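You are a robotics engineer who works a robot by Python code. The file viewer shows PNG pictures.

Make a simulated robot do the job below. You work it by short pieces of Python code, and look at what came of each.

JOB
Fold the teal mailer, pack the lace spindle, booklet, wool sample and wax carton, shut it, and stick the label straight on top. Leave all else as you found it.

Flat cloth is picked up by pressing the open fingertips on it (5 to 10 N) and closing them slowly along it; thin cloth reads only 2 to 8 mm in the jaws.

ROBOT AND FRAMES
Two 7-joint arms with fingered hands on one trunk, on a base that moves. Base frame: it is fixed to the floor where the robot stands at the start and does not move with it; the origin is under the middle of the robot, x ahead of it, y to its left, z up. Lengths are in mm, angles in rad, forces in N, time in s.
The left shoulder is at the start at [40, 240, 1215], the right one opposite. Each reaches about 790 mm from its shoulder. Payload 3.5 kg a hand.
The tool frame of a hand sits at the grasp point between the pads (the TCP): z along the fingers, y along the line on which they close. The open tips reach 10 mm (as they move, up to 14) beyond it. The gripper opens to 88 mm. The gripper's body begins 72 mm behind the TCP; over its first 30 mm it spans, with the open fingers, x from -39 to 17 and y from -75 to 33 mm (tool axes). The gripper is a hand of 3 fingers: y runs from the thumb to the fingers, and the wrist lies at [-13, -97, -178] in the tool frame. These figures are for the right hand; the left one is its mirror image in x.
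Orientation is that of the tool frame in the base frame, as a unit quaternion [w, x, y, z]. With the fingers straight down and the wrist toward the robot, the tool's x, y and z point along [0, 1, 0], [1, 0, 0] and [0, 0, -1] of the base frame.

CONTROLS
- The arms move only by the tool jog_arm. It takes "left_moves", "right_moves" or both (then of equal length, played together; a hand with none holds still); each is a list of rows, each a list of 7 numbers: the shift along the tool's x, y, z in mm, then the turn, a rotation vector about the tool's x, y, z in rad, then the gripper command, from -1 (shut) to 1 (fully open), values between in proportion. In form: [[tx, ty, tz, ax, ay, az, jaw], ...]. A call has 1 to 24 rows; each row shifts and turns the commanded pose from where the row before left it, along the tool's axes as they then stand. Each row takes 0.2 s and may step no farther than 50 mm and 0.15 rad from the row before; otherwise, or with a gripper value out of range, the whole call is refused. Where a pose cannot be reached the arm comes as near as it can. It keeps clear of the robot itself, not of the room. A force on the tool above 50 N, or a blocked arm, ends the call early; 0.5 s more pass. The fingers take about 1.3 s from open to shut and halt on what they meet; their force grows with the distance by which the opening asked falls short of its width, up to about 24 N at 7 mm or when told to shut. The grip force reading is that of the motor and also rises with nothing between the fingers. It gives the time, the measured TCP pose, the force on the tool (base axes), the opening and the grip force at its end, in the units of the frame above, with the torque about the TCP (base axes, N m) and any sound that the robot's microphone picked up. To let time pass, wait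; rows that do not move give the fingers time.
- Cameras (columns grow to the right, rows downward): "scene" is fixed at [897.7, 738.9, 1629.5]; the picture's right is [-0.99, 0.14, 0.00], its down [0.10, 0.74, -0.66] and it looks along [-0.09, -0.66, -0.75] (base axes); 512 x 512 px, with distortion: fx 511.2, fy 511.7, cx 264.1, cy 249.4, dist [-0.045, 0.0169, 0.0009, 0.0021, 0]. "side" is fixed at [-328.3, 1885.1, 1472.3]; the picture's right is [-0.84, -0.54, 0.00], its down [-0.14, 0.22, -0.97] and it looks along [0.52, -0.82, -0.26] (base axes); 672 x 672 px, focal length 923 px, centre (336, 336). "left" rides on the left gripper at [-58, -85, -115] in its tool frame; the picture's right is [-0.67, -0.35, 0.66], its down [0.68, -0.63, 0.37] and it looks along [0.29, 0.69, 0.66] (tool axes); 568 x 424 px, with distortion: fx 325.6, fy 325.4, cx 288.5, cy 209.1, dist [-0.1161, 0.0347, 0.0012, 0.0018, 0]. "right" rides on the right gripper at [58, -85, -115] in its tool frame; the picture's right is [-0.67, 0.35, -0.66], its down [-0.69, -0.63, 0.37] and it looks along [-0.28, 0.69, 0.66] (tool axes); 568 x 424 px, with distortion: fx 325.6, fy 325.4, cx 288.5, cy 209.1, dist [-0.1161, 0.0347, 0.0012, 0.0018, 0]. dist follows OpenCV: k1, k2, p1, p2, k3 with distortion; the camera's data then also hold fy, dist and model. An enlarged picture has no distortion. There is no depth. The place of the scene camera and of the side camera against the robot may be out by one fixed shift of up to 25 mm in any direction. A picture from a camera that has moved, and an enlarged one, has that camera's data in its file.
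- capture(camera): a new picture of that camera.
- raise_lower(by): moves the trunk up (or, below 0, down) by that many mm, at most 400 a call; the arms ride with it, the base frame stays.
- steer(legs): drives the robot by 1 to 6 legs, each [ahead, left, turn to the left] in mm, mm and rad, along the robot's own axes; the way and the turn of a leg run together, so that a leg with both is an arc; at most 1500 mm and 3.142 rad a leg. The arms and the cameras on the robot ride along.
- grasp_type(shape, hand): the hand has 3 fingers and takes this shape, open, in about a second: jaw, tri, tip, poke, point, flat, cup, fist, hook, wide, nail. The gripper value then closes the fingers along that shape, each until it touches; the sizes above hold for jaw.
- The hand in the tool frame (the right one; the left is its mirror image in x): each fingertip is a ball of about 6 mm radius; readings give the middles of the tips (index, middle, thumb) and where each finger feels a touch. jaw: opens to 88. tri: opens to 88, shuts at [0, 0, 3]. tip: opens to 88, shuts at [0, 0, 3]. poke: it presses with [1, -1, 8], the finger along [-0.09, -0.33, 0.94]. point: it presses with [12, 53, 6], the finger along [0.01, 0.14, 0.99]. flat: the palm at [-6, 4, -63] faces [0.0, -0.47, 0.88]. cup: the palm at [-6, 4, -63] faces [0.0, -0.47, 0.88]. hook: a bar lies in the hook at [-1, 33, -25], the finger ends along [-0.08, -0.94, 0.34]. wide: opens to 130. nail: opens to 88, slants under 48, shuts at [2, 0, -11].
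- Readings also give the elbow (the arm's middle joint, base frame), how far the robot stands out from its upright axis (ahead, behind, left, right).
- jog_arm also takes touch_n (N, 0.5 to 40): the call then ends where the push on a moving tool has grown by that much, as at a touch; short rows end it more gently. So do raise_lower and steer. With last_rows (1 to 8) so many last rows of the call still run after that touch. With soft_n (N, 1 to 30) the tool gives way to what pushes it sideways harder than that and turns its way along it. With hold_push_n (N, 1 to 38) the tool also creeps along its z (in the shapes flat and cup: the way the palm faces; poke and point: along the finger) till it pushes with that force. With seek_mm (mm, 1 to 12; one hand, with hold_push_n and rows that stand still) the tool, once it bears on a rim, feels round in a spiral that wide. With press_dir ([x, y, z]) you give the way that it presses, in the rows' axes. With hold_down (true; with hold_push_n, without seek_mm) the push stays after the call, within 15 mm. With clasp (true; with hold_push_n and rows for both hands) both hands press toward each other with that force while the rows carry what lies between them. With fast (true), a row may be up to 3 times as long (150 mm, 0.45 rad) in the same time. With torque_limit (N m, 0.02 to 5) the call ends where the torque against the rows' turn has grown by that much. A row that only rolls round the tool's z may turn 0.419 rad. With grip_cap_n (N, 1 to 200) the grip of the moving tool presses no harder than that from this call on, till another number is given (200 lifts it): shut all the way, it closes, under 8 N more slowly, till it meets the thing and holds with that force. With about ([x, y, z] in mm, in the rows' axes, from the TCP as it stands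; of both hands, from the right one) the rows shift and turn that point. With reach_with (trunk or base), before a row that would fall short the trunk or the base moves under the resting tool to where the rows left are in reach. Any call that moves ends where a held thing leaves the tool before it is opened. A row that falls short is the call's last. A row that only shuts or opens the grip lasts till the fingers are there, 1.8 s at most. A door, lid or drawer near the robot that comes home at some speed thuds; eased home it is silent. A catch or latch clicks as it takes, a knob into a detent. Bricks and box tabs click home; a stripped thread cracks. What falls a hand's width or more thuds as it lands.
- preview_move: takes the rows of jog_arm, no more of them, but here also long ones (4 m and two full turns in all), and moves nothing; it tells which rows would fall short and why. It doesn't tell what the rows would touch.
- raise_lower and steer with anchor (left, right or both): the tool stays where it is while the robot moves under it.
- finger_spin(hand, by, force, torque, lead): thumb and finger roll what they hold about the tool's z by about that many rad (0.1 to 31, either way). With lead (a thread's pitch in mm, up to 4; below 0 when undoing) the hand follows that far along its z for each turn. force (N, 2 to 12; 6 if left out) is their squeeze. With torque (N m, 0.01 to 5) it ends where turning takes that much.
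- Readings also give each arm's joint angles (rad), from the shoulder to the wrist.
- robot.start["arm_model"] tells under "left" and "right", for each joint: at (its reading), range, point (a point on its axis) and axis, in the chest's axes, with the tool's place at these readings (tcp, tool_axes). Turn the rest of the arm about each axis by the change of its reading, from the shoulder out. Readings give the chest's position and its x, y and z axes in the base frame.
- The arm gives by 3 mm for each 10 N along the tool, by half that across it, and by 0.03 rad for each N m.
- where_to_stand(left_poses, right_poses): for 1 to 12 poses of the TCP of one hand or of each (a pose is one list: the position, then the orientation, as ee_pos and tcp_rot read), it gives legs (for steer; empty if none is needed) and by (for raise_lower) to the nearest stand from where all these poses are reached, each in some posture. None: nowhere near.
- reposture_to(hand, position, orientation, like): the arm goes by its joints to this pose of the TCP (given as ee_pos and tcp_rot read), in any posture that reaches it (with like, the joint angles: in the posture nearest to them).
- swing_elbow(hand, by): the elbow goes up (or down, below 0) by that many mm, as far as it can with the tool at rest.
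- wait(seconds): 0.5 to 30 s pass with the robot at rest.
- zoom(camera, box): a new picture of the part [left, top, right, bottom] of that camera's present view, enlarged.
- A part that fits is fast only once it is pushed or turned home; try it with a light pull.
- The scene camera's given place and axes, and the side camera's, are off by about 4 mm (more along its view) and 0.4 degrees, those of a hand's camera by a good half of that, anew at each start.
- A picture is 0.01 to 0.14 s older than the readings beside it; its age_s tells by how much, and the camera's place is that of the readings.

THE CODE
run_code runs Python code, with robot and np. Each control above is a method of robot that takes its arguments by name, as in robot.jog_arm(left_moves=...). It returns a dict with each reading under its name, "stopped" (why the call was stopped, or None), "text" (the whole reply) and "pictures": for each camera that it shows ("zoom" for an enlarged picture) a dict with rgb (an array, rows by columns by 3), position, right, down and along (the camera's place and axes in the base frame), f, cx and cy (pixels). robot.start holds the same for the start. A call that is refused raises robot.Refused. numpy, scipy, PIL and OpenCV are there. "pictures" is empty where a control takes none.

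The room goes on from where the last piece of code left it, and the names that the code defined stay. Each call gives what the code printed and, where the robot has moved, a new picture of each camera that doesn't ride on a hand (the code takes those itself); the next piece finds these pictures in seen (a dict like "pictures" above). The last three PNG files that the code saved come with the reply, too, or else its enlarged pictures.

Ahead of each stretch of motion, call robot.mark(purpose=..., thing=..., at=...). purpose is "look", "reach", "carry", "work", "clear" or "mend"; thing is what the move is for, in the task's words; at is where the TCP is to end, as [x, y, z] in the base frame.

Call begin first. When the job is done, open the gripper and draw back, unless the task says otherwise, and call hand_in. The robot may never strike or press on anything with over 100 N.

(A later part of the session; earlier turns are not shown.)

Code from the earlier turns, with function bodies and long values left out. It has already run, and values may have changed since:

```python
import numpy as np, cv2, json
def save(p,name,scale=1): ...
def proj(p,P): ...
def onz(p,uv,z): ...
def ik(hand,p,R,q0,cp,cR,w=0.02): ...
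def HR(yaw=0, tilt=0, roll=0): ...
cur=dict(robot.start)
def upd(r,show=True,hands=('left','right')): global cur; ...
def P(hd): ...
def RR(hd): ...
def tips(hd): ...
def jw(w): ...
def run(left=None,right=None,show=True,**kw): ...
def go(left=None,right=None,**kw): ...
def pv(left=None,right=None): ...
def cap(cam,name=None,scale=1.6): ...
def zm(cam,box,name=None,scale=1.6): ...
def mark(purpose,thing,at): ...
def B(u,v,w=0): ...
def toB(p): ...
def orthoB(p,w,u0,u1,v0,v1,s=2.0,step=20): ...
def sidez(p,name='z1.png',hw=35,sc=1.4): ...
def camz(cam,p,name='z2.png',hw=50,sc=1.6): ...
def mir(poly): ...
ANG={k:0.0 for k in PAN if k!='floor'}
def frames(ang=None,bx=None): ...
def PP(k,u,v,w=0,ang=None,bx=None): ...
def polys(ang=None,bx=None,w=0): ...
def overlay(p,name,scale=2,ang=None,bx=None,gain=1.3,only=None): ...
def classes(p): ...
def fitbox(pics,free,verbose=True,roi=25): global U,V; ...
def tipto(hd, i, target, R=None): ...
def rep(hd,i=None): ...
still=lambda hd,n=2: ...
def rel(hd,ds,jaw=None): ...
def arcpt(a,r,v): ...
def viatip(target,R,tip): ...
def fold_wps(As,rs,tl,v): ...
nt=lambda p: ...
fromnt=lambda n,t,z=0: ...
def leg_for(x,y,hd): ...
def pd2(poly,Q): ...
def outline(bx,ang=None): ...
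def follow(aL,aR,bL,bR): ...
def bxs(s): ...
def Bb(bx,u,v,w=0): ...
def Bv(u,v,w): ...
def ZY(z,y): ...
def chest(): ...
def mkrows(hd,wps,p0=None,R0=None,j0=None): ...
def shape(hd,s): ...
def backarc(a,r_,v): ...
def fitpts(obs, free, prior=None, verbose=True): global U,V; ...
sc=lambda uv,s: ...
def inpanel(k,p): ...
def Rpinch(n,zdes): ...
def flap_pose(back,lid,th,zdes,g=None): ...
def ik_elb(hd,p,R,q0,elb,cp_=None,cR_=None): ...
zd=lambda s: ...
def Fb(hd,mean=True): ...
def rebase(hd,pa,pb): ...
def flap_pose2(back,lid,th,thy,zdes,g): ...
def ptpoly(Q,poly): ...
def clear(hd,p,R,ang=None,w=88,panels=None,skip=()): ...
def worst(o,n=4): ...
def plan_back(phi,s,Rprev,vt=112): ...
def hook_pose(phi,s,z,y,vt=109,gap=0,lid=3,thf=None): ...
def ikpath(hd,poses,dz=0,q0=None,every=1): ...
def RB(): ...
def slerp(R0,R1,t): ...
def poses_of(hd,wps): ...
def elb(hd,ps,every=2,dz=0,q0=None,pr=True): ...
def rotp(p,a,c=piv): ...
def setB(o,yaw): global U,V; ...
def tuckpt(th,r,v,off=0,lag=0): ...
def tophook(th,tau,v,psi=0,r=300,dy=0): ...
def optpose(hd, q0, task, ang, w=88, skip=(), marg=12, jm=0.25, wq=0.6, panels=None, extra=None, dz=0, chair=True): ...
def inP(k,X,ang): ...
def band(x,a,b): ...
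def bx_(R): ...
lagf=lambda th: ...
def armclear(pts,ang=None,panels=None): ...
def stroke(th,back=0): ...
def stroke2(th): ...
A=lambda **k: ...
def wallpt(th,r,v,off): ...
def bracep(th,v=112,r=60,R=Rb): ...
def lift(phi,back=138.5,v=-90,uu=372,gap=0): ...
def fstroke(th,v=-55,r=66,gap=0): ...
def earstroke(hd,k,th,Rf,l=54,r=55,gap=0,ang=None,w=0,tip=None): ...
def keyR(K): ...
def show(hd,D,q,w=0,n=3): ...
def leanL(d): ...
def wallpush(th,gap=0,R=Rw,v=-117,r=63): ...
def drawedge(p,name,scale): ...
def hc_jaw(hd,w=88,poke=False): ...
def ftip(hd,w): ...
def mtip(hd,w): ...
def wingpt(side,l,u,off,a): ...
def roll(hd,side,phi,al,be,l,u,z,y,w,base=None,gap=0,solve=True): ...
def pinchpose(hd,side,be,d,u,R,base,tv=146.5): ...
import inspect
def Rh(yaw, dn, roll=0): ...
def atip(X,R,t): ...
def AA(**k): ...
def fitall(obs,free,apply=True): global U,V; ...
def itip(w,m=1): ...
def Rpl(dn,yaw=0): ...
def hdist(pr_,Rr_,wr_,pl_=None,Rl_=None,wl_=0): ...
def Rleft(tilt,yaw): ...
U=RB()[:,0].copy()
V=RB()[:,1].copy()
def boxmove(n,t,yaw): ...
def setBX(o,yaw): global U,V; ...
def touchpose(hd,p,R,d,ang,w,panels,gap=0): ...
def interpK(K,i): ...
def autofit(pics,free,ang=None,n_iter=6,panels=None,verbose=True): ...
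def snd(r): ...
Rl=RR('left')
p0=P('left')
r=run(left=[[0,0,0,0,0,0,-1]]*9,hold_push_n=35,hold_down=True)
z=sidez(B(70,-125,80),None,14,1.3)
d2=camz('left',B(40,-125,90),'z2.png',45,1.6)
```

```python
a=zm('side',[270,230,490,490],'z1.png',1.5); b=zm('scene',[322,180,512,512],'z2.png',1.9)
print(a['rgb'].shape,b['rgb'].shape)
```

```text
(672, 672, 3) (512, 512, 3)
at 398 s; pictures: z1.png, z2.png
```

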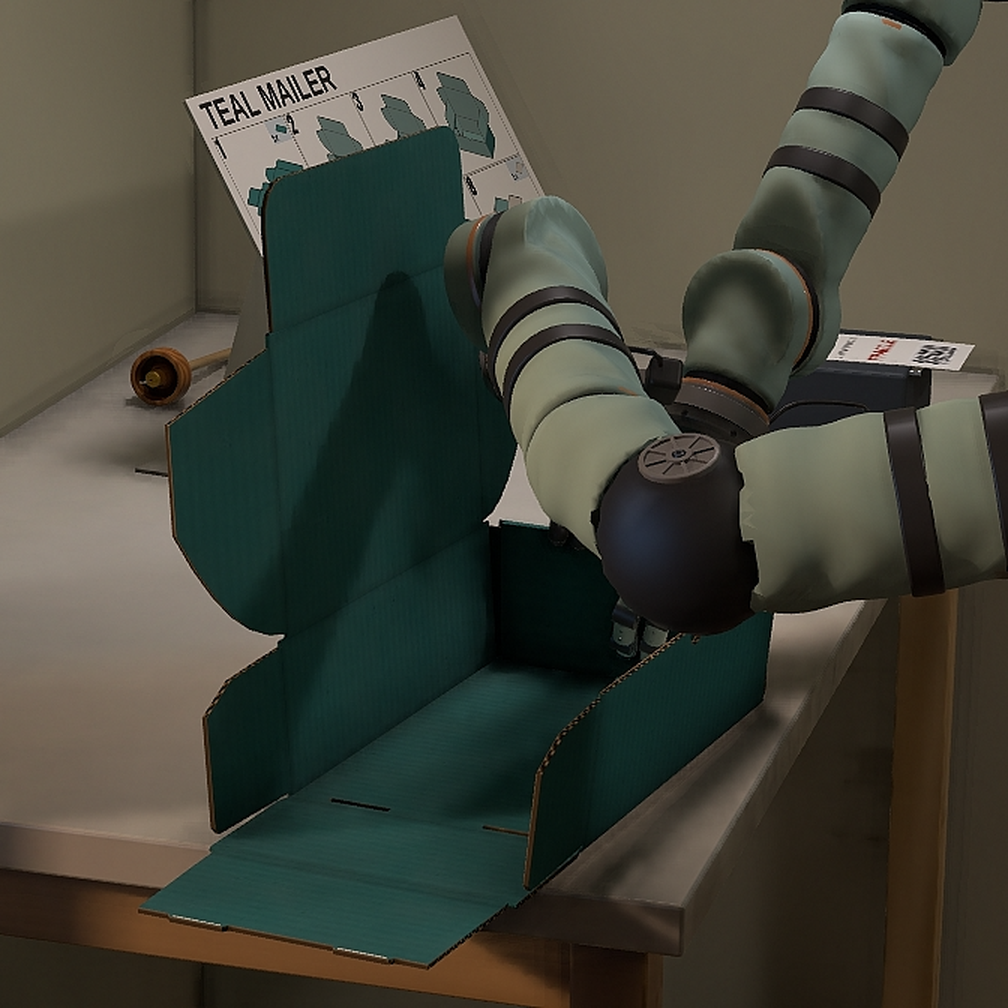

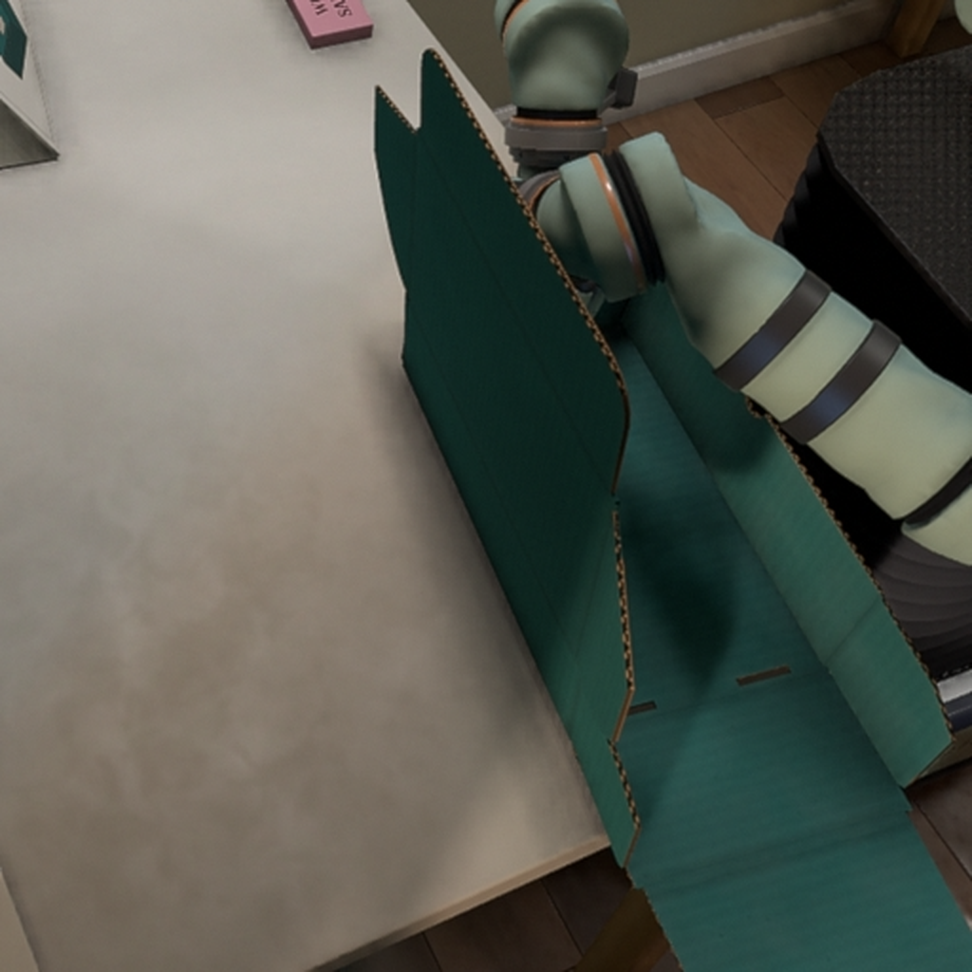

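```python
ANG.update(sR=90,tR=90,iR=90,efR=90,ebR=90,front=85.5,back=85.5)
obs=[(a,sc(uv,1.5),k,q) for uv,k,q in [((139,908),'iL',(75.5,309.5,0)),((430,965),'iL',(-75.5,309.5,0)),((217,832),'ebL',(86,210,-1.5)),((528,887),'efL',(-86,210,-1.5)),((268,334),'lid',(325,127,-1.5)),((169,426),'flL',(292,201,-1.5)),((281,634),'back',(165,134,-1.5)),((361,805),'floor',(43.5,131.5,0)),((540,770),'efL',(-146.5,212,-1.5)),((206,716),'ebL',(146.5,212,-1.5)),((486,520),'back',(165,-134,-1.5)),((764,698),'front',(-81.5,-136,-3))]]
obs+=[(b,sc(uv,1.9),k,q) for uv,k,q in [((403,360),'back',(81.5,-136,-3)),((378,87),'flR',(292,-201,-1.5)),((763,676),'floor',(-43.5,131.5,0)),((616,500),'lid',(325,127,-1.5)),((951,738),'efL',(-146.5,212,-1.5)),((630,690),'flL',(292,201,-1.5)),((624,866),'ebL',(86,210,-1.5))]]
an,bx=fitall(obs,['x','y','z','yaw','ru','rv','front','back','lid','flL','sL'],apply=False)
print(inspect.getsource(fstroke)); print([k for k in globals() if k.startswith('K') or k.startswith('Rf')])
```

```text
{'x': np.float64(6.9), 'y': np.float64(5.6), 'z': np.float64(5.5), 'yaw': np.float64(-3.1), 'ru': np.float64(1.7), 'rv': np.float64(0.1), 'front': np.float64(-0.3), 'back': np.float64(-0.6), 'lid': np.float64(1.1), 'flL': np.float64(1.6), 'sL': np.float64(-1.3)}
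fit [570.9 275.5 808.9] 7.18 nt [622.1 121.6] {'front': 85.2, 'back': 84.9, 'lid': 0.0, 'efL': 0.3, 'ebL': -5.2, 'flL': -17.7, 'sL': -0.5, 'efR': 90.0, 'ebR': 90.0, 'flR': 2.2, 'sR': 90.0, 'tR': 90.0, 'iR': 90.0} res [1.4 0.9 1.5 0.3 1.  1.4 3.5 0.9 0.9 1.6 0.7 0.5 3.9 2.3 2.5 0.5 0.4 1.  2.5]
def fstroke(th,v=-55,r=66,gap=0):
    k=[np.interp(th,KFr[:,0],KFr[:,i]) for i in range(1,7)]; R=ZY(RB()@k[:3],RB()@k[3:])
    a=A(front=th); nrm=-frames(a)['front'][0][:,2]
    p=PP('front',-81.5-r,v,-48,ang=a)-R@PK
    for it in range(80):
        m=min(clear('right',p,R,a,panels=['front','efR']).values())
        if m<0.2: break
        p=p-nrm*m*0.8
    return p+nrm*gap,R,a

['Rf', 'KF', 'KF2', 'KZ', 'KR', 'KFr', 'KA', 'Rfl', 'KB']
at 398 s; pictures: none, as the robot has not moved
```

```python
Sd2=cap('side')
for uv in ((486,550),(466,610),(449,670),(560,557),(660,566)): print(uv,np.round(onz(Sd2,uv,750),0))
for z in (900,1025): print('chair',z,np.round(onz(Sd2,(358,540),z),0),np.round(onz(Sd2,(285,660),z-20),0))
print(chest())
```

```text
(486, 550) [213. 577. 750.]
(466, 610) [164. 761. 750.]
(449, 670) [121. 905. 750.]
(560, 557) [102. 534. 750.]
(660, 566) [-42. 475. 750.]
chair 900 [260. 909. 900.] [ 202. 1157.  880.]
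chair 1025 [ 136. 1114. 1025.] [  94. 1304. 1005.]
(array([ 121.,   62., 1060.]), array([[ 0.95, -0.21,  0.25],
       [ 0.2 ,  0.98,  0.05],
       [-0.25, -0.  ,  0.97]]))
at 398 s; pictures: none, as the robot has not moved
```

```python
ANG.update(an); ANG.update(sL=0.5)
setBX([570.9,277.0,803.4],7.18)
LI=np.array([-1.,-3,0.5])
KBk=[(-5,0.3,-0.5,-0.81,0.4,-0.7,0.58),(45,0.2,-0.45,-0.87,0.3,-0.8,0.5),(90,0.2,-0.35,-0.92,0.2,-0.9,0.38),(160,0.42,-0.2,-0.88,0.2,-0.93,0.3)]
KFk=[(0,0.15,-0.3,-0.94,0.1,-0.95,0.3),(90,0.05,-0.3,-0.95,0.05,-0.95,0.3),(160,-0.15,-0.2,-0.96,-0.05,-0.97,0.22)]
Rb_=keyR(KBk); Rf_=keyR(KFk)
EB={th:earstroke('left','ebL',th,Rb_,l=56,r=54,tip=LI) for th in (-5,20,45,70,95,120,140,155)}
EF={th:earstroke('left','efL',th,Rf_,l=54,r=55,tip=LI,ang=dict(ANG,ebL=76)) for th in (0,22,45,70,95,120,140,155)}
q=np.array(cur['left_joint angles'])
q=show('left',EB,q,0,3); q=show('left',EF,q,0,3)
pH=B(0,-18,7); RH=ZY([0,0,-1],V)
print(worst(hdist(pH,RH,0,EB[155][0],EB[155][1],0),2),worst(hdist(pH,RH,0,EF[155][0],EF[155][1],0),2),worst(clear('right',pH,RH,ANG,0),5))
qr,e,ea,pts=ik('right',pH,RH,np.array(cur['right_joint angles']),*chest(),0.005); print(e,qr.round(2),nt(pts[3]).round(),pts[3][2],worst(armclear(pts,ANG),2))
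```

```text
-5 [119. 187.  52.] 0.0 [ 1.01  0.83 -0.18  0.87  2.46 -1.53 -0.92] elb [421. 428.] 932 wr [ 38. 350. 140.] [('t2/ebL', 0.1), ('i1/flL', 2.7), ('t1/ebL', 2.8)] [('wrist/ebL', 65.6)]
20 [ 83. 191.  55.] 0.0 [ 0.92  0.9  -0.18  1.04  2.5  -1.57 -0.85] elb [399. 453.] 929 wr [ 15. 355. 153.] [('i2/ebL', 0.0), ('i3/ebL', 1.5), ('t2/ebL', 3.4)] [('wrist/ebL', 74.6)]
45 [ 63. 187.  56.] 0.0 [ 0.91  0.94 -0.21  1.11  2.53 -1.64 -0.82] elb [393. 461.] 933 wr [ 10. 351. 164.] [('i2/ebL', 0.2), ('i3/ebL', 1.5), ('i1/ebL', 12.2)] [('wrist/ebL', 86.8)]
70 [ 44. 175.  58.] 0.0 [ 0.85  0.98 -0.21  1.26  2.49 -1.61 -0.8 ] elb [380. 473.] 932 wr [ -4. 333. 176.] [('i2/ebL', 0.1), ('i3/ebL', 1.6), ('m2/ebL', 9.7)] [('wrist/flL', 87.9)]
95 [ 30. 153.  59.] 0.0 [ 0.81  0.99 -0.21  1.42  2.41 -1.56 -0.77] elb [371. 479.] 929 wr [-16. 304. 187.] [('i2/ebL', 0.1), ('i3/ebL', 1.1), ('m2/ebL', 1.5)] [('wrist/flL', 83.0)]
120 [ 26. 127.  59.] 0.0 [ 0.76  0.98 -0.19  1.59  2.24 -1.42 -0.74] elb [360. 480.] 918 wr [-34. 271. 190.] [('m2/ebL', 0.1), ('m3/ebL', 1.1), ('i2/ebL', 5.1)] [('wrist/efL', 70.4)]
140 [ 32. 106.  59.] 0.0 [ 0.75  0.95 -0.2   1.67  2.09 -1.33 -0.72] elb [361. 474.] 910 wr [-40. 242. 191.] [('m2/ebL', 0.1), ('m3/ebL', 1.1), ('i2/ebL', 9.6)] [('wrist/efL', 63.0)]
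155 [44. 91. 58.] 0.0 [ 0.77  0.91 -0.23  1.69  1.98 -1.29 -0.71] elb [368. 465.] 905 wr [-36. 222. 190.] [('m2/ebL', 0.1), ('m3/ebL', 0.4), ('i3/ebL', 11.1)] [('fore/efL', 61.8)]
0 [-108.  186.   53.] 0.0 [ 0.33  1.19  0.08  1.82  2.58 -1.63 -0.78] elb [262. 539.] 939 wr [-132.  333.  191.] [('m2/efL', 0.1), ('m3/efL', 1.6), ('m1/efL', 9.4)] [('wrist/efL', 78.6)]
22 [-92. 193.  54.] 0.0 [ 0.43  1.19  0.01  1.72  2.62 -1.69 -0.77] elb [282. 534.] 943 wr [-110.  340.  193.] [('m2/efL', 0.1), ('m3/efL', 2.1), ('m1/efL', 9.1)] [('wrist/efL', 88.5)]
45 [-70. 193.  56.] 0.0 [ 0.56  1.17 -0.08  1.62  2.64 -1.75 -0.75] elb [309. 525.] 945 wr [-82. 340. 196.] [('m2/efL', 0.1), ('m3/efL', 2.5), ('m1/efL', 9.2)] [('wrist/efL', 99.8)]
70 [-45. 179.  58.] 0.0 [ 0.7   1.12 -0.17  1.53  2.63 -1.8  -0.71] elb [339. 509.] 945 wr [-51. 326. 198.] [('m2/efL', 0.1), ('m3/efL', 1.8), ('i2/efL', 5.5)] [('wrist/efL', 105.9)]
95 [-29. 154.  59.] 0.0 [ 0.8   1.07 -0.25  1.5   2.6  -1.82 -0.66] elb [363. 493.] 944 wr [-27. 300. 201.] [('i2/efL', 0.2), ('i3/efL', 1.9), ('m2/efL', 2.1)] [('wrist/ebL', 97.2)]
120 [-25. 127.  60.] 0.0 [ 0.9   1.03 -0.35  1.48  2.6  -1.86 -0.58] elb [384. 478.] 948 wr [ -7. 267. 205.] [('i2/efL', 0.1), ('i3/efL', 1.3), ('m2/efL', 7.9)] [('wrist/ebL', 76.0)]
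140 [-33. 105.  59.] 0.0 [ 0.95  1.02 -0.41  1.51  2.6  -1.87 -0.51] elb [394. 471.] 950 wr [ -2. 240. 207.] [('i2/efL', 0.1), ('i3/efL', 1.1), ('m2/efL', 11.8)] [('wrist/ebL', 63.2)]
155 [-46.  91.  58.] 0.0 [ 0.96  1.01 -0.45  1.56  2.61 -1.88 -0.46] elb [396. 469.] 951 wr [ -4. 221. 207.] [('i2/efL', 0.1), ('i3/efL', 1.1), ('t3/efL', 13.1)] [('wrist/ebL', 58.2)]
[('p2/i1', 46.0), ('m1/i1', 46.5)] [('i1/m1', 46.1), ('p1/m1', 46.8)] [('i3/floor', -2.0), ('m3/floor', -2.0), ('t3/floor', -2.0), ('m2/floor', 10.0), ('i2/floor', 11.0)]
0.0017446784652964712 [ 2.28  0.27 -2.39  1.34  0.36  0.49  1.47] [ 459. -137.] 1177.1136375484077 [('wrist/tR', 27.3), ('wrist/iR', 27.3)]
at 398 s; pictures: none, as the robot has not moved
```

```python
KBk=[(-5,0.24,-0.55,-0.8,0.36,-0.7,0.6),(45,0.2,-0.45,-0.87,0.3,-0.8,0.5),(90,0.2,-0.35,-0.92,0.2,-0.9,0.38),(160,0.42,-0.2,-0.88,0.2,-0.93,0.3)]
Rb_=keyR(KBk)
EB={th:earstroke('left','ebL',th,Rb_,l=np.interp(th,[-5,45],[63,56]),r=54,tip=LI) for th in (-5,20,45,70,95,120,140,155)}
def pathchk(hd,wps,ang,w=0,q0=None,other=None,fr=(0.5,1),p0=None,R0=None):
    prev=(P(hd) if p0 is None else p0,RR(hd) if R0 is None else R0); q=np.array(cur[hd+'_joint angles']) if q0 is None else q0
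    for x in wps:
        p1,R1_=x[0],x[1]; ww=w if len(x)<3 or x[2] is None else (x[2]+1)*44
        for f in fr:
            p=prev[0]+(p1-prev[0])*f; R=slerp(prev[1],R1_,f)
            q,e,ea,pts=ik(hd,p,R,q,*chest(),0.005)
            o=''
            if other is not None: o=worst(hdist(other[0],other[1],other[2],p,R,ww) if hd=='left' else hdist(p,R,ww,other[0],other[1],other[2]),1)
            print(toB(p).round(),round(e,1),q.round(2),'elb',nt(pts[3]).round(),round(pts[3][2]),worst(clear(hd,p,R,ang,ww),2),worst(armclear(pts,ang),1),o)
        prev=(p1,R1_)
    return q
Rs=EB[-5][1]; Rl=RR('left'); p0=P('left')
LW=[(p0+[0,0,35.],Rl,None,-1),(B(15,60,125),slerp(Rl,Rs,0.5),None,-4),(B(55,212,100),Rs,None,-4),(B(118,218,62),Rs,None,-2),(EB[-5][0]+U*5,Rs,None,-1)]
q=pathchk('left',LW,ANG)
q=show('left',EB,q,0,3)
Rr=RR('right'); pr0=P('right')
RW=[(pr0,Rr,jw(28),-2),(B(-22,-133,102),Rr,jw(28),-3),(B(-10,-70,104),slerp(Rr,RH,0.6),jw(10),-2),(B(0,-22,60),RH,-1,-2),(B(0,-18,14),RH,-1,-2)]
q=pathchk('right',RW,ANG)
```

```text
[  30. -132.   98.] 0.0 [ 1.49  0.66 -0.9   1.51  1.99 -1.41  0.  ] elb [493. 331.] 1010 [('i3/sR', 6.0), ('i3/tR', 6.0)] [('wrist/lid', 24.9)] 
[  30. -132.  116.] 0.0 [ 1.52  0.67 -0.89  1.51  2.02 -1.43  0.02] elb [496. 330.] 1021 [('i3/sR', 23.5), ('i3/tR', 23.5)] [('wrist/lid', 26.4)] 
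[ 22. -36. 120.] 0.0 [ 1.28  0.92 -0.69  1.68  2.11 -1.35 -0.13] elb [453. 420.] 996 [('p2/lid', 43.6), ('m1/lid', 44.8)] [('wrist/lid', 42.9)] 
[ 15.  60. 125.] 0.0 [ 1.02  1.09 -0.44  1.69  2.3  -1.33 -0.37] elb [397. 480.] 978 [('m1/lid', 53.2), ('m2/lid', 54.2)] [('wrist/flL', 65.5)] 
[ 35. 136. 112.] 0.0 [ 0.87  1.08 -0.27  1.47  2.49 -1.41 -0.61] elb [375. 489.] 955 [('m1/lid', 33.3), ('m1/flL', 33.3)] [('wrist/flL', 81.9)] 
[ 55. 212. 100.] 0.0 [ 0.87  1.03 -0.16  1.13  2.68 -1.59 -0.78] elb [378. 482.] 945 [('m3/ebL', 35.7), ('m1/flL', 38.7)] [('wrist/iL', 121.2)] 
[ 87. 215.  81.] 0.0 [ 1.01  0.94 -0.21  0.88  2.67 -1.69 -0.85] elb [411. 453.] 950 [('t3/ebL', 9.1), ('i3/ebL', 10.2)] [('wrist/iL', 102.4)] 
[118. 218.  62.] 0.0 [ 1.23  0.82 -0.25  0.44  2.65 -1.84 -0.97] elb [455. 408.] 978 [('i3/ebL', 14.7), ('t3/ebL', 16.9)] [('wrist/iL', 85.2)] 
[118. 206.  57.] 0.0 [ 1.17  0.82 -0.25  0.55  2.63 -1.77 -0.96] elb [447. 413.] 965 [('t2/ebL', 10.2), ('t3/ebL', 11.7)] [('wrist/iL', 78.0)] 
[118. 194.  52.] 0.0 [ 1.13  0.82 -0.25  0.64  2.61 -1.71 -0.95] elb [441. 415.] 954 [('t2/ebL', 4.5), ('t3/ebL', 7.7)] [('wrist/iL', 71.7)] 
-5 [113. 194.  52.] 0.0 [ 1.1   0.83 -0.25  0.7   2.61 -1.69 -0.94] elb [435. 421.] 949 wr [ 46. 366. 136.] [('t2/ebL', 0.2), ('t3/ebL', 3.0), ('i2/ebL', 10.1)] [('wrist/iL', 71.7)]
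20 [ 82. 194.  55.] 0.0 [ 0.97  0.92 -0.24  0.96  2.59 -1.63 -0.88] elb [406. 451.] 938 wr [ 21. 362. 151.] [('i2/ebL', 0.1), ('i3/ebL', 1.3), ('t2/ebL', 4.7)] [('wrist/ebL', 78.3)]
45 [ 63. 187.  56.] 0.0 [ 0.91  0.96 -0.25  1.11  2.56 -1.61 -0.84] elb [392. 465.] 938 wr [ 10. 351. 164.] [('i2/ebL', 0.2), ('i3/ebL', 1.5), ('i1/ebL', 12.2)] [('wrist/ebL', 86.8)]
70 [ 44. 175.  58.] 0.0 [ 0.86  1.   -0.25  1.26  2.51 -1.58 -0.82] elb [379. 477.] 937 wr [ -4. 333. 176.] [('i2/ebL', 0.1), ('i3/ebL', 1.6), ('m2/ebL', 9.7)] [('wrist/flL', 87.9)]
95 [ 30. 153.  59.] 0.0 [ 0.82  1.02 -0.25  1.42  2.43 -1.52 -0.79] elb [370. 483.] 936 wr [-16. 304. 187.] [('i2/ebL', 0.1), ('i3/ebL', 1.1), ('m2/ebL', 1.5)] [('wrist/flL', 83.0)]
120 [ 26. 127.  59.] 0.0 [ 0.76  1.01 -0.23  1.59  2.26 -1.38 -0.77] elb [360. 485.] 926 wr [-34. 271. 190.] [('m2/ebL', 0.1), ('m3/ebL', 1.1), ('i2/ebL', 5.1)] [('wrist/efL', 70.4)]
140 [ 32. 106.  59.] 0.0 [ 0.76  0.98 -0.24  1.67  2.11 -1.29 -0.74] elb [361. 480.] 918 wr [-40. 242. 191.] [('m2/ebL', 0.1), ('m3/ebL', 1.1), ('i2/ebL', 9.6)] [('wrist/efL', 63.0)]
155 [44. 91. 58.] 0.0 [ 0.79  0.95 -0.27  1.69  2.   -1.24 -0.73] elb [368. 471.] 913 wr [-36. 222. 190.] [('m2/ebL', 0.1), ('m3/ebL', 0.4), ('i3/ebL', 11.1)] [('fore/efL', 64.4)]
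[ -15. -136.   22.] 0.0 [ 2.29  0.74 -2.31  1.9   0.37  0.02  1.19] elb [ 444. -268.] 1212 [('p1/tR', 3.5), ('p1/iR', 3.5)] [('wrist/sR', 46.6)] 
[ -15. -136.   22.] 0.0 [ 2.29  0.74 -2.31  1.9   0.37  0.02  1.19] elb [ 444. -268.] 1212 [('p1/tR', 3.5), ('p1/iR', 3.5)] [('wrist/sR', 46.6)] 
[ -18. -134.   62.] 0.0 [ 2.43  0.74 -2.36  1.93  0.39  0.1   1.22] elb [ 425. -262.] 1247 [('i3/iR', 8.6), ('t3/sR', 8.9)] [('wrist/sR', 78.7)] 
[ -22. -133.  102.] 0.0 [ 2.57  0.74 -2.42  1.94  0.39  0.19  1.26] elb [ 402. -254.] 1279 [('t3/sR', 15.7), ('t3/tR', 15.7)] [('wrist/flR', 90.7)] 
[ -16. -101.  103.] 0.0 [ 2.57  0.62 -2.42  1.81  0.4   0.32  1.32] elb [ 409. -217.] 1276 [('t3/tR', 17.9), ('t3/iR', 17.9)] [('wrist/flR', 76.4)] 
[-10. -70. 104.] 0.0 [ 2.56  0.5  -2.43  1.65  0.4   0.46  1.39] elb [ 416. -182.] 1268 [('t3/tR', 45.2), ('t3/iR', 45.2)] [('wrist/flR', 62.3)] 
[ -5. -46.  82.] 0.0 [ 2.49  0.4  -2.43  1.53  0.4   0.52  1.43] elb [ 429. -159.] 1245 [('ring/lid', 53.3), ('ring/flR', 53.7)] [('wrist/lid', 49.5)] 
[ -0. -22.  60.] 0.0 [ 2.42  0.3  -2.44  1.39  0.4   0.59  1.47] elb [ 440. -135.] 1218 [('ring/lid', 39.3), ('ring/flR', 42.2)] [('wrist/lid', 36.3)] 
[ -0. -20.  37.] 0.0 [ 2.37  0.28 -2.43  1.37  0.41  0.55  1.45] elb [ 448. -134.] 1201 [('i3/floor', 28.0), ('m3/floor', 28.0)] [('wrist/lid', 34.3)] 
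[  0. -18.  14.] 0.0 [ 2.31  0.27 -2.42  1.35  0.41  0.52  1.44] elb [ 455. -133.] 1184 [('i3/floor', 5.0), ('m3/floor', 5.0)] [('wrist/lid', 32.2)]
at 398 s; pictures: none, as the robot has not moved
```

```python
Uz=np.array([0,0,1.])
LW=[(p0+Uz*50,Rl,None,-2),(B(15,60,140),slerp(Rl,Rs,0.5),None,-5),(B(55,212,115),Rs,None,-4),(B(112,214,80),Rs,None,-2)]
RW=[(pr0,Rr,-1,-2),(pr0,Rr,jw(28),-2),(B(-22,-133,102),Rr,jw(28),-3),(B(-10,-70,104),slerp(Rr,RH,0.6),jw(10),-2),(B(0,-22,60),RH,-1,-2),(B(0,-18,16),RH,-1,-2)]
r=pv(left=LW,right=RW)
if 'every row is in reach' in r['text']:
    mark('reach','teal mailer',LW[-1][0])
    r=go(left=LW,right=RW,grip_cap_n=200); snd(r)
    rep('left'); rep('right')
    a=zm('side',[270,230,490,490],None,1.5); b=zm('scene',[322,180,512,512],None,1.9)
    overlay(a,'o1.png',1.5); overlay(b,'o2.png',1.9)
```

```text
13 rows: every row is in reach
left fingertips at the last pose, as now bent (base frame): [[651.0, 507.0, 868.0], [659.0, 515.0, 869.0], [664.0, 498.0, 883.0]]
right fingertips at the last pose, as now bent (base frame): [[568.0, 271.0, 816.0], [582.0, 272.0, 816.0], [575.0, 253.0, 817.0]]
t 401.9 stopped: None
 left pos [660.9, 503.2, 870.6] F [0.1, 0.0, -0.3] T [0.02, -0.02, 0.01] w 0.0 g 23.7
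 right pos [576.1, 258.5, 817.0] F [0.4, 0.2, 1.1] T [0.02, 0.04, 0.01] w 0.2 g 23.9
  left joints allow a turn about the tool's z of: [0.0, -3.491]
  right joints allow a turn about the tool's z of: [0.524, -0.873]
  stops so far: 1, the hardest at 52 N
SOUND: []
left tips(tool) [[-4.6, -5.8, -0.5], [7.4, -8.1, -3.0], [0.6, 13.5, -5.0]] in box frame [array([111.2, 215.6,  64.4]), array([120.5, 223.8,  64.6]), array([122. , 206.5,  79.2])]
right tips(tool) [[4.4, -0.4, 2.8], [-6.0, 3.1, 2.8], [-1.2, 1.4, 2.1]] in box frame [array([ -1.6, -19.4,  10.8]), array([  8.8, -15.9,  10.8]), array([  4. , -17.6,  11.5])]
at 402 s; pictures: scene, side, o1.png, o2.png
```

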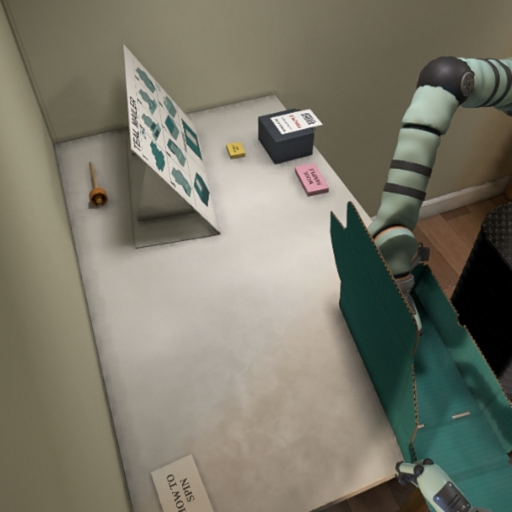

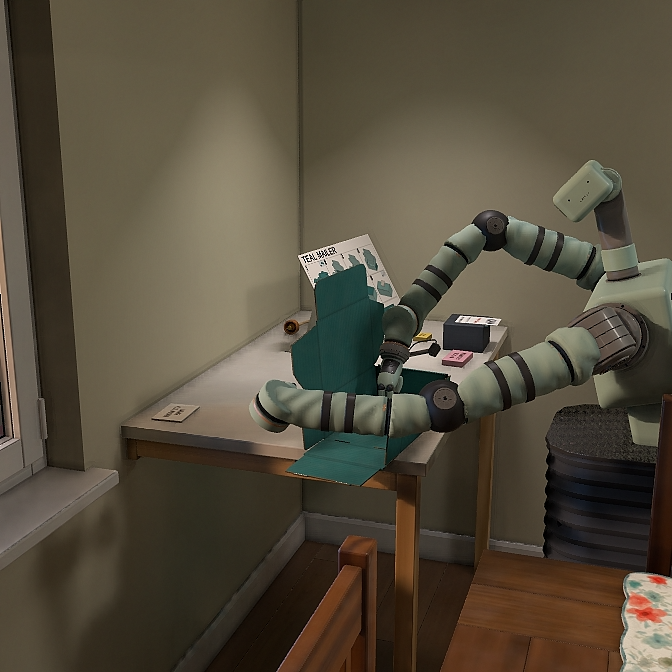

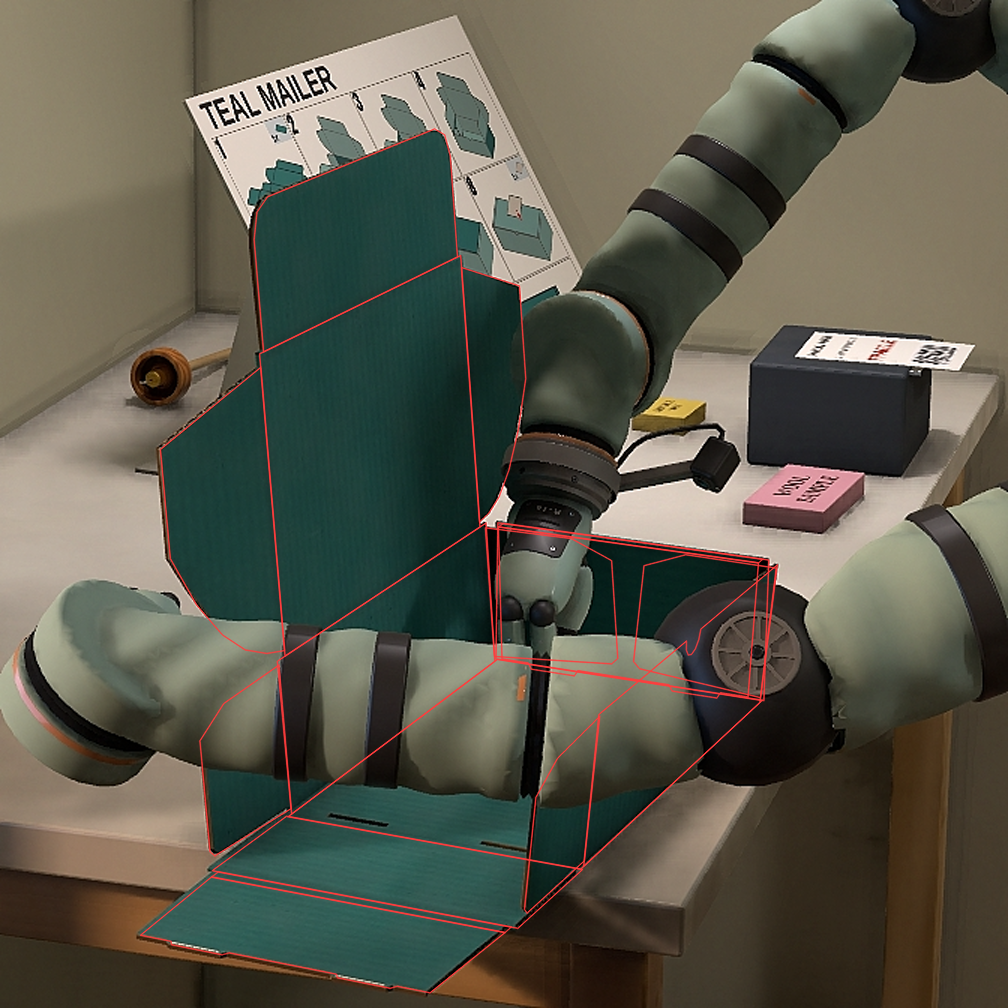

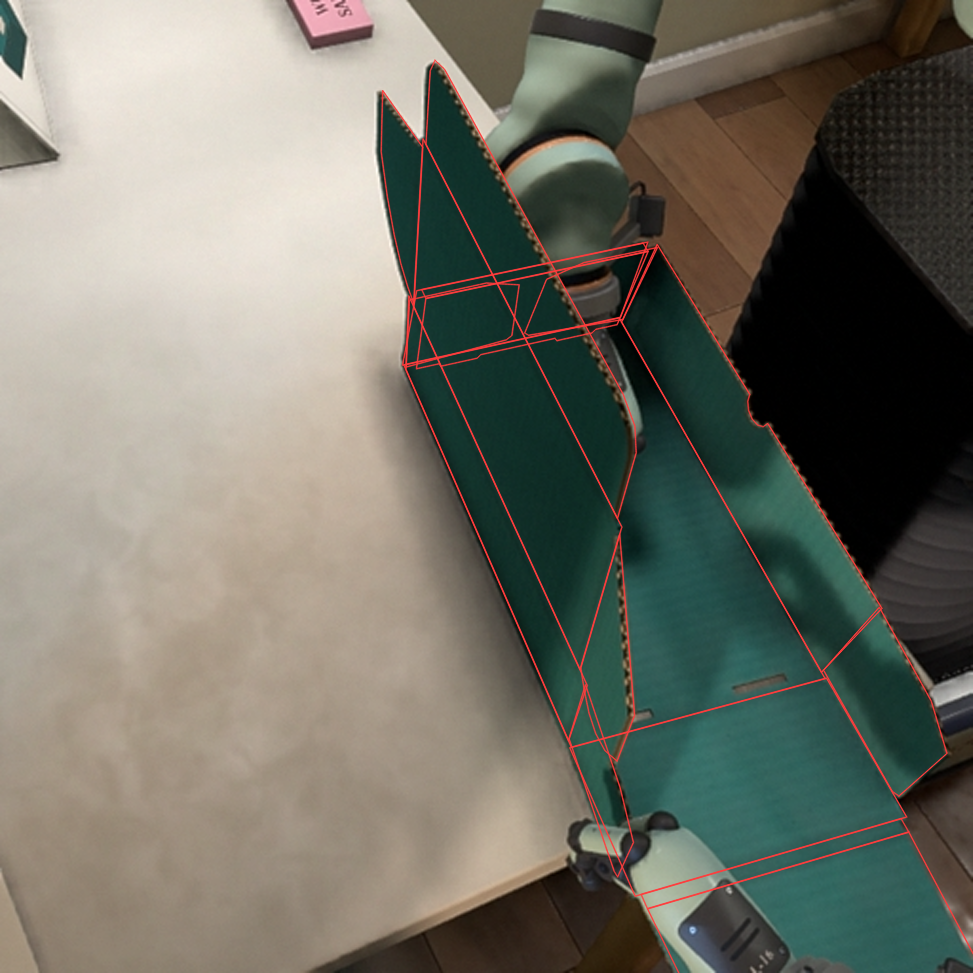

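```python
mark('work','teal mailer',B(0,-18,7))
r=go(right=[(P('right')-Uz*10,RR('right'),-1,-3)],touch_n=4,show=False)
r=run(right=[[0,0,0,0,0,0,-1]]*4,hold_push_n=20,hold_down=True)
j4=jw(4)
mark('work','teal mailer',EB[120][0])
r=go(left=[(EB[-5][0]+U*4,Rs,j4,-2)]+[(EB[t][0],EB[t][1],j4,-2) for t in (20,45,70,95,120)]); snd(r)
rep('left')
ANG.update(ebL=120)
b=zm('scene',[362,340,512,512],None,1.7); c=cap('left'); pr=cap('right')
overlay(b,'o1.png',1.7); overlay(c,'o2.png',1.6); overlay(pr,'o3.png',1.6)
```

```text
t 405.1 stopped: None
 left pos [657.7, 502.1, 870.3] F [0.4, 0.6, 0.2] T [0.03, 0.01, 0.06] w 0.0 g 23.9
 right pos [576.1, 260.3, 811.4] F [-1.0, 0.7, 20.5] T [0.01, -0.02, 0.03] w 0.2 g 24.0
  left_mean force: [-0.05, 0.13, -0.36]
  right_mean force: [-0.8, 0.34, 15.25]
  right_still pressing with: 20
  right joints allow a turn about the tool's z of: [0.698, -0.873]
  stops so far: 1, the hardest at 52 N
t 408.7 stopped: None
 left pos [583.3, 409.0, 862.7] F [-0.5, 0.3, 0.5] T [-0.04, -0.01, -0.01] w 1.1 g 0.1
 right pos [576.2, 260.3, 811.4] F [-0.5, 0.5, 19.5] T [0.02, 0.02, -0.02] w 0.2 g 24.1
  right_still pressing with: 20
  left joints allow a turn about the tool's z of: [3.491, -2.443]
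  stops so far: 1, the hardest at 52 N
SOUND: []
left tips(tool) [[-4.2, -3.9, -1.2], [8.9, -5.0, -2.4], [1.6, 9.8, -5.4]] in box frame [array([ 23.8, 132.1,  58.1]), array([ 35.4, 137.2,  61.6]), array([ 30.6, 122.5,  68. ])]
at 409 s; pictures: scene, side, o1.png, o2.png, o3.png
```

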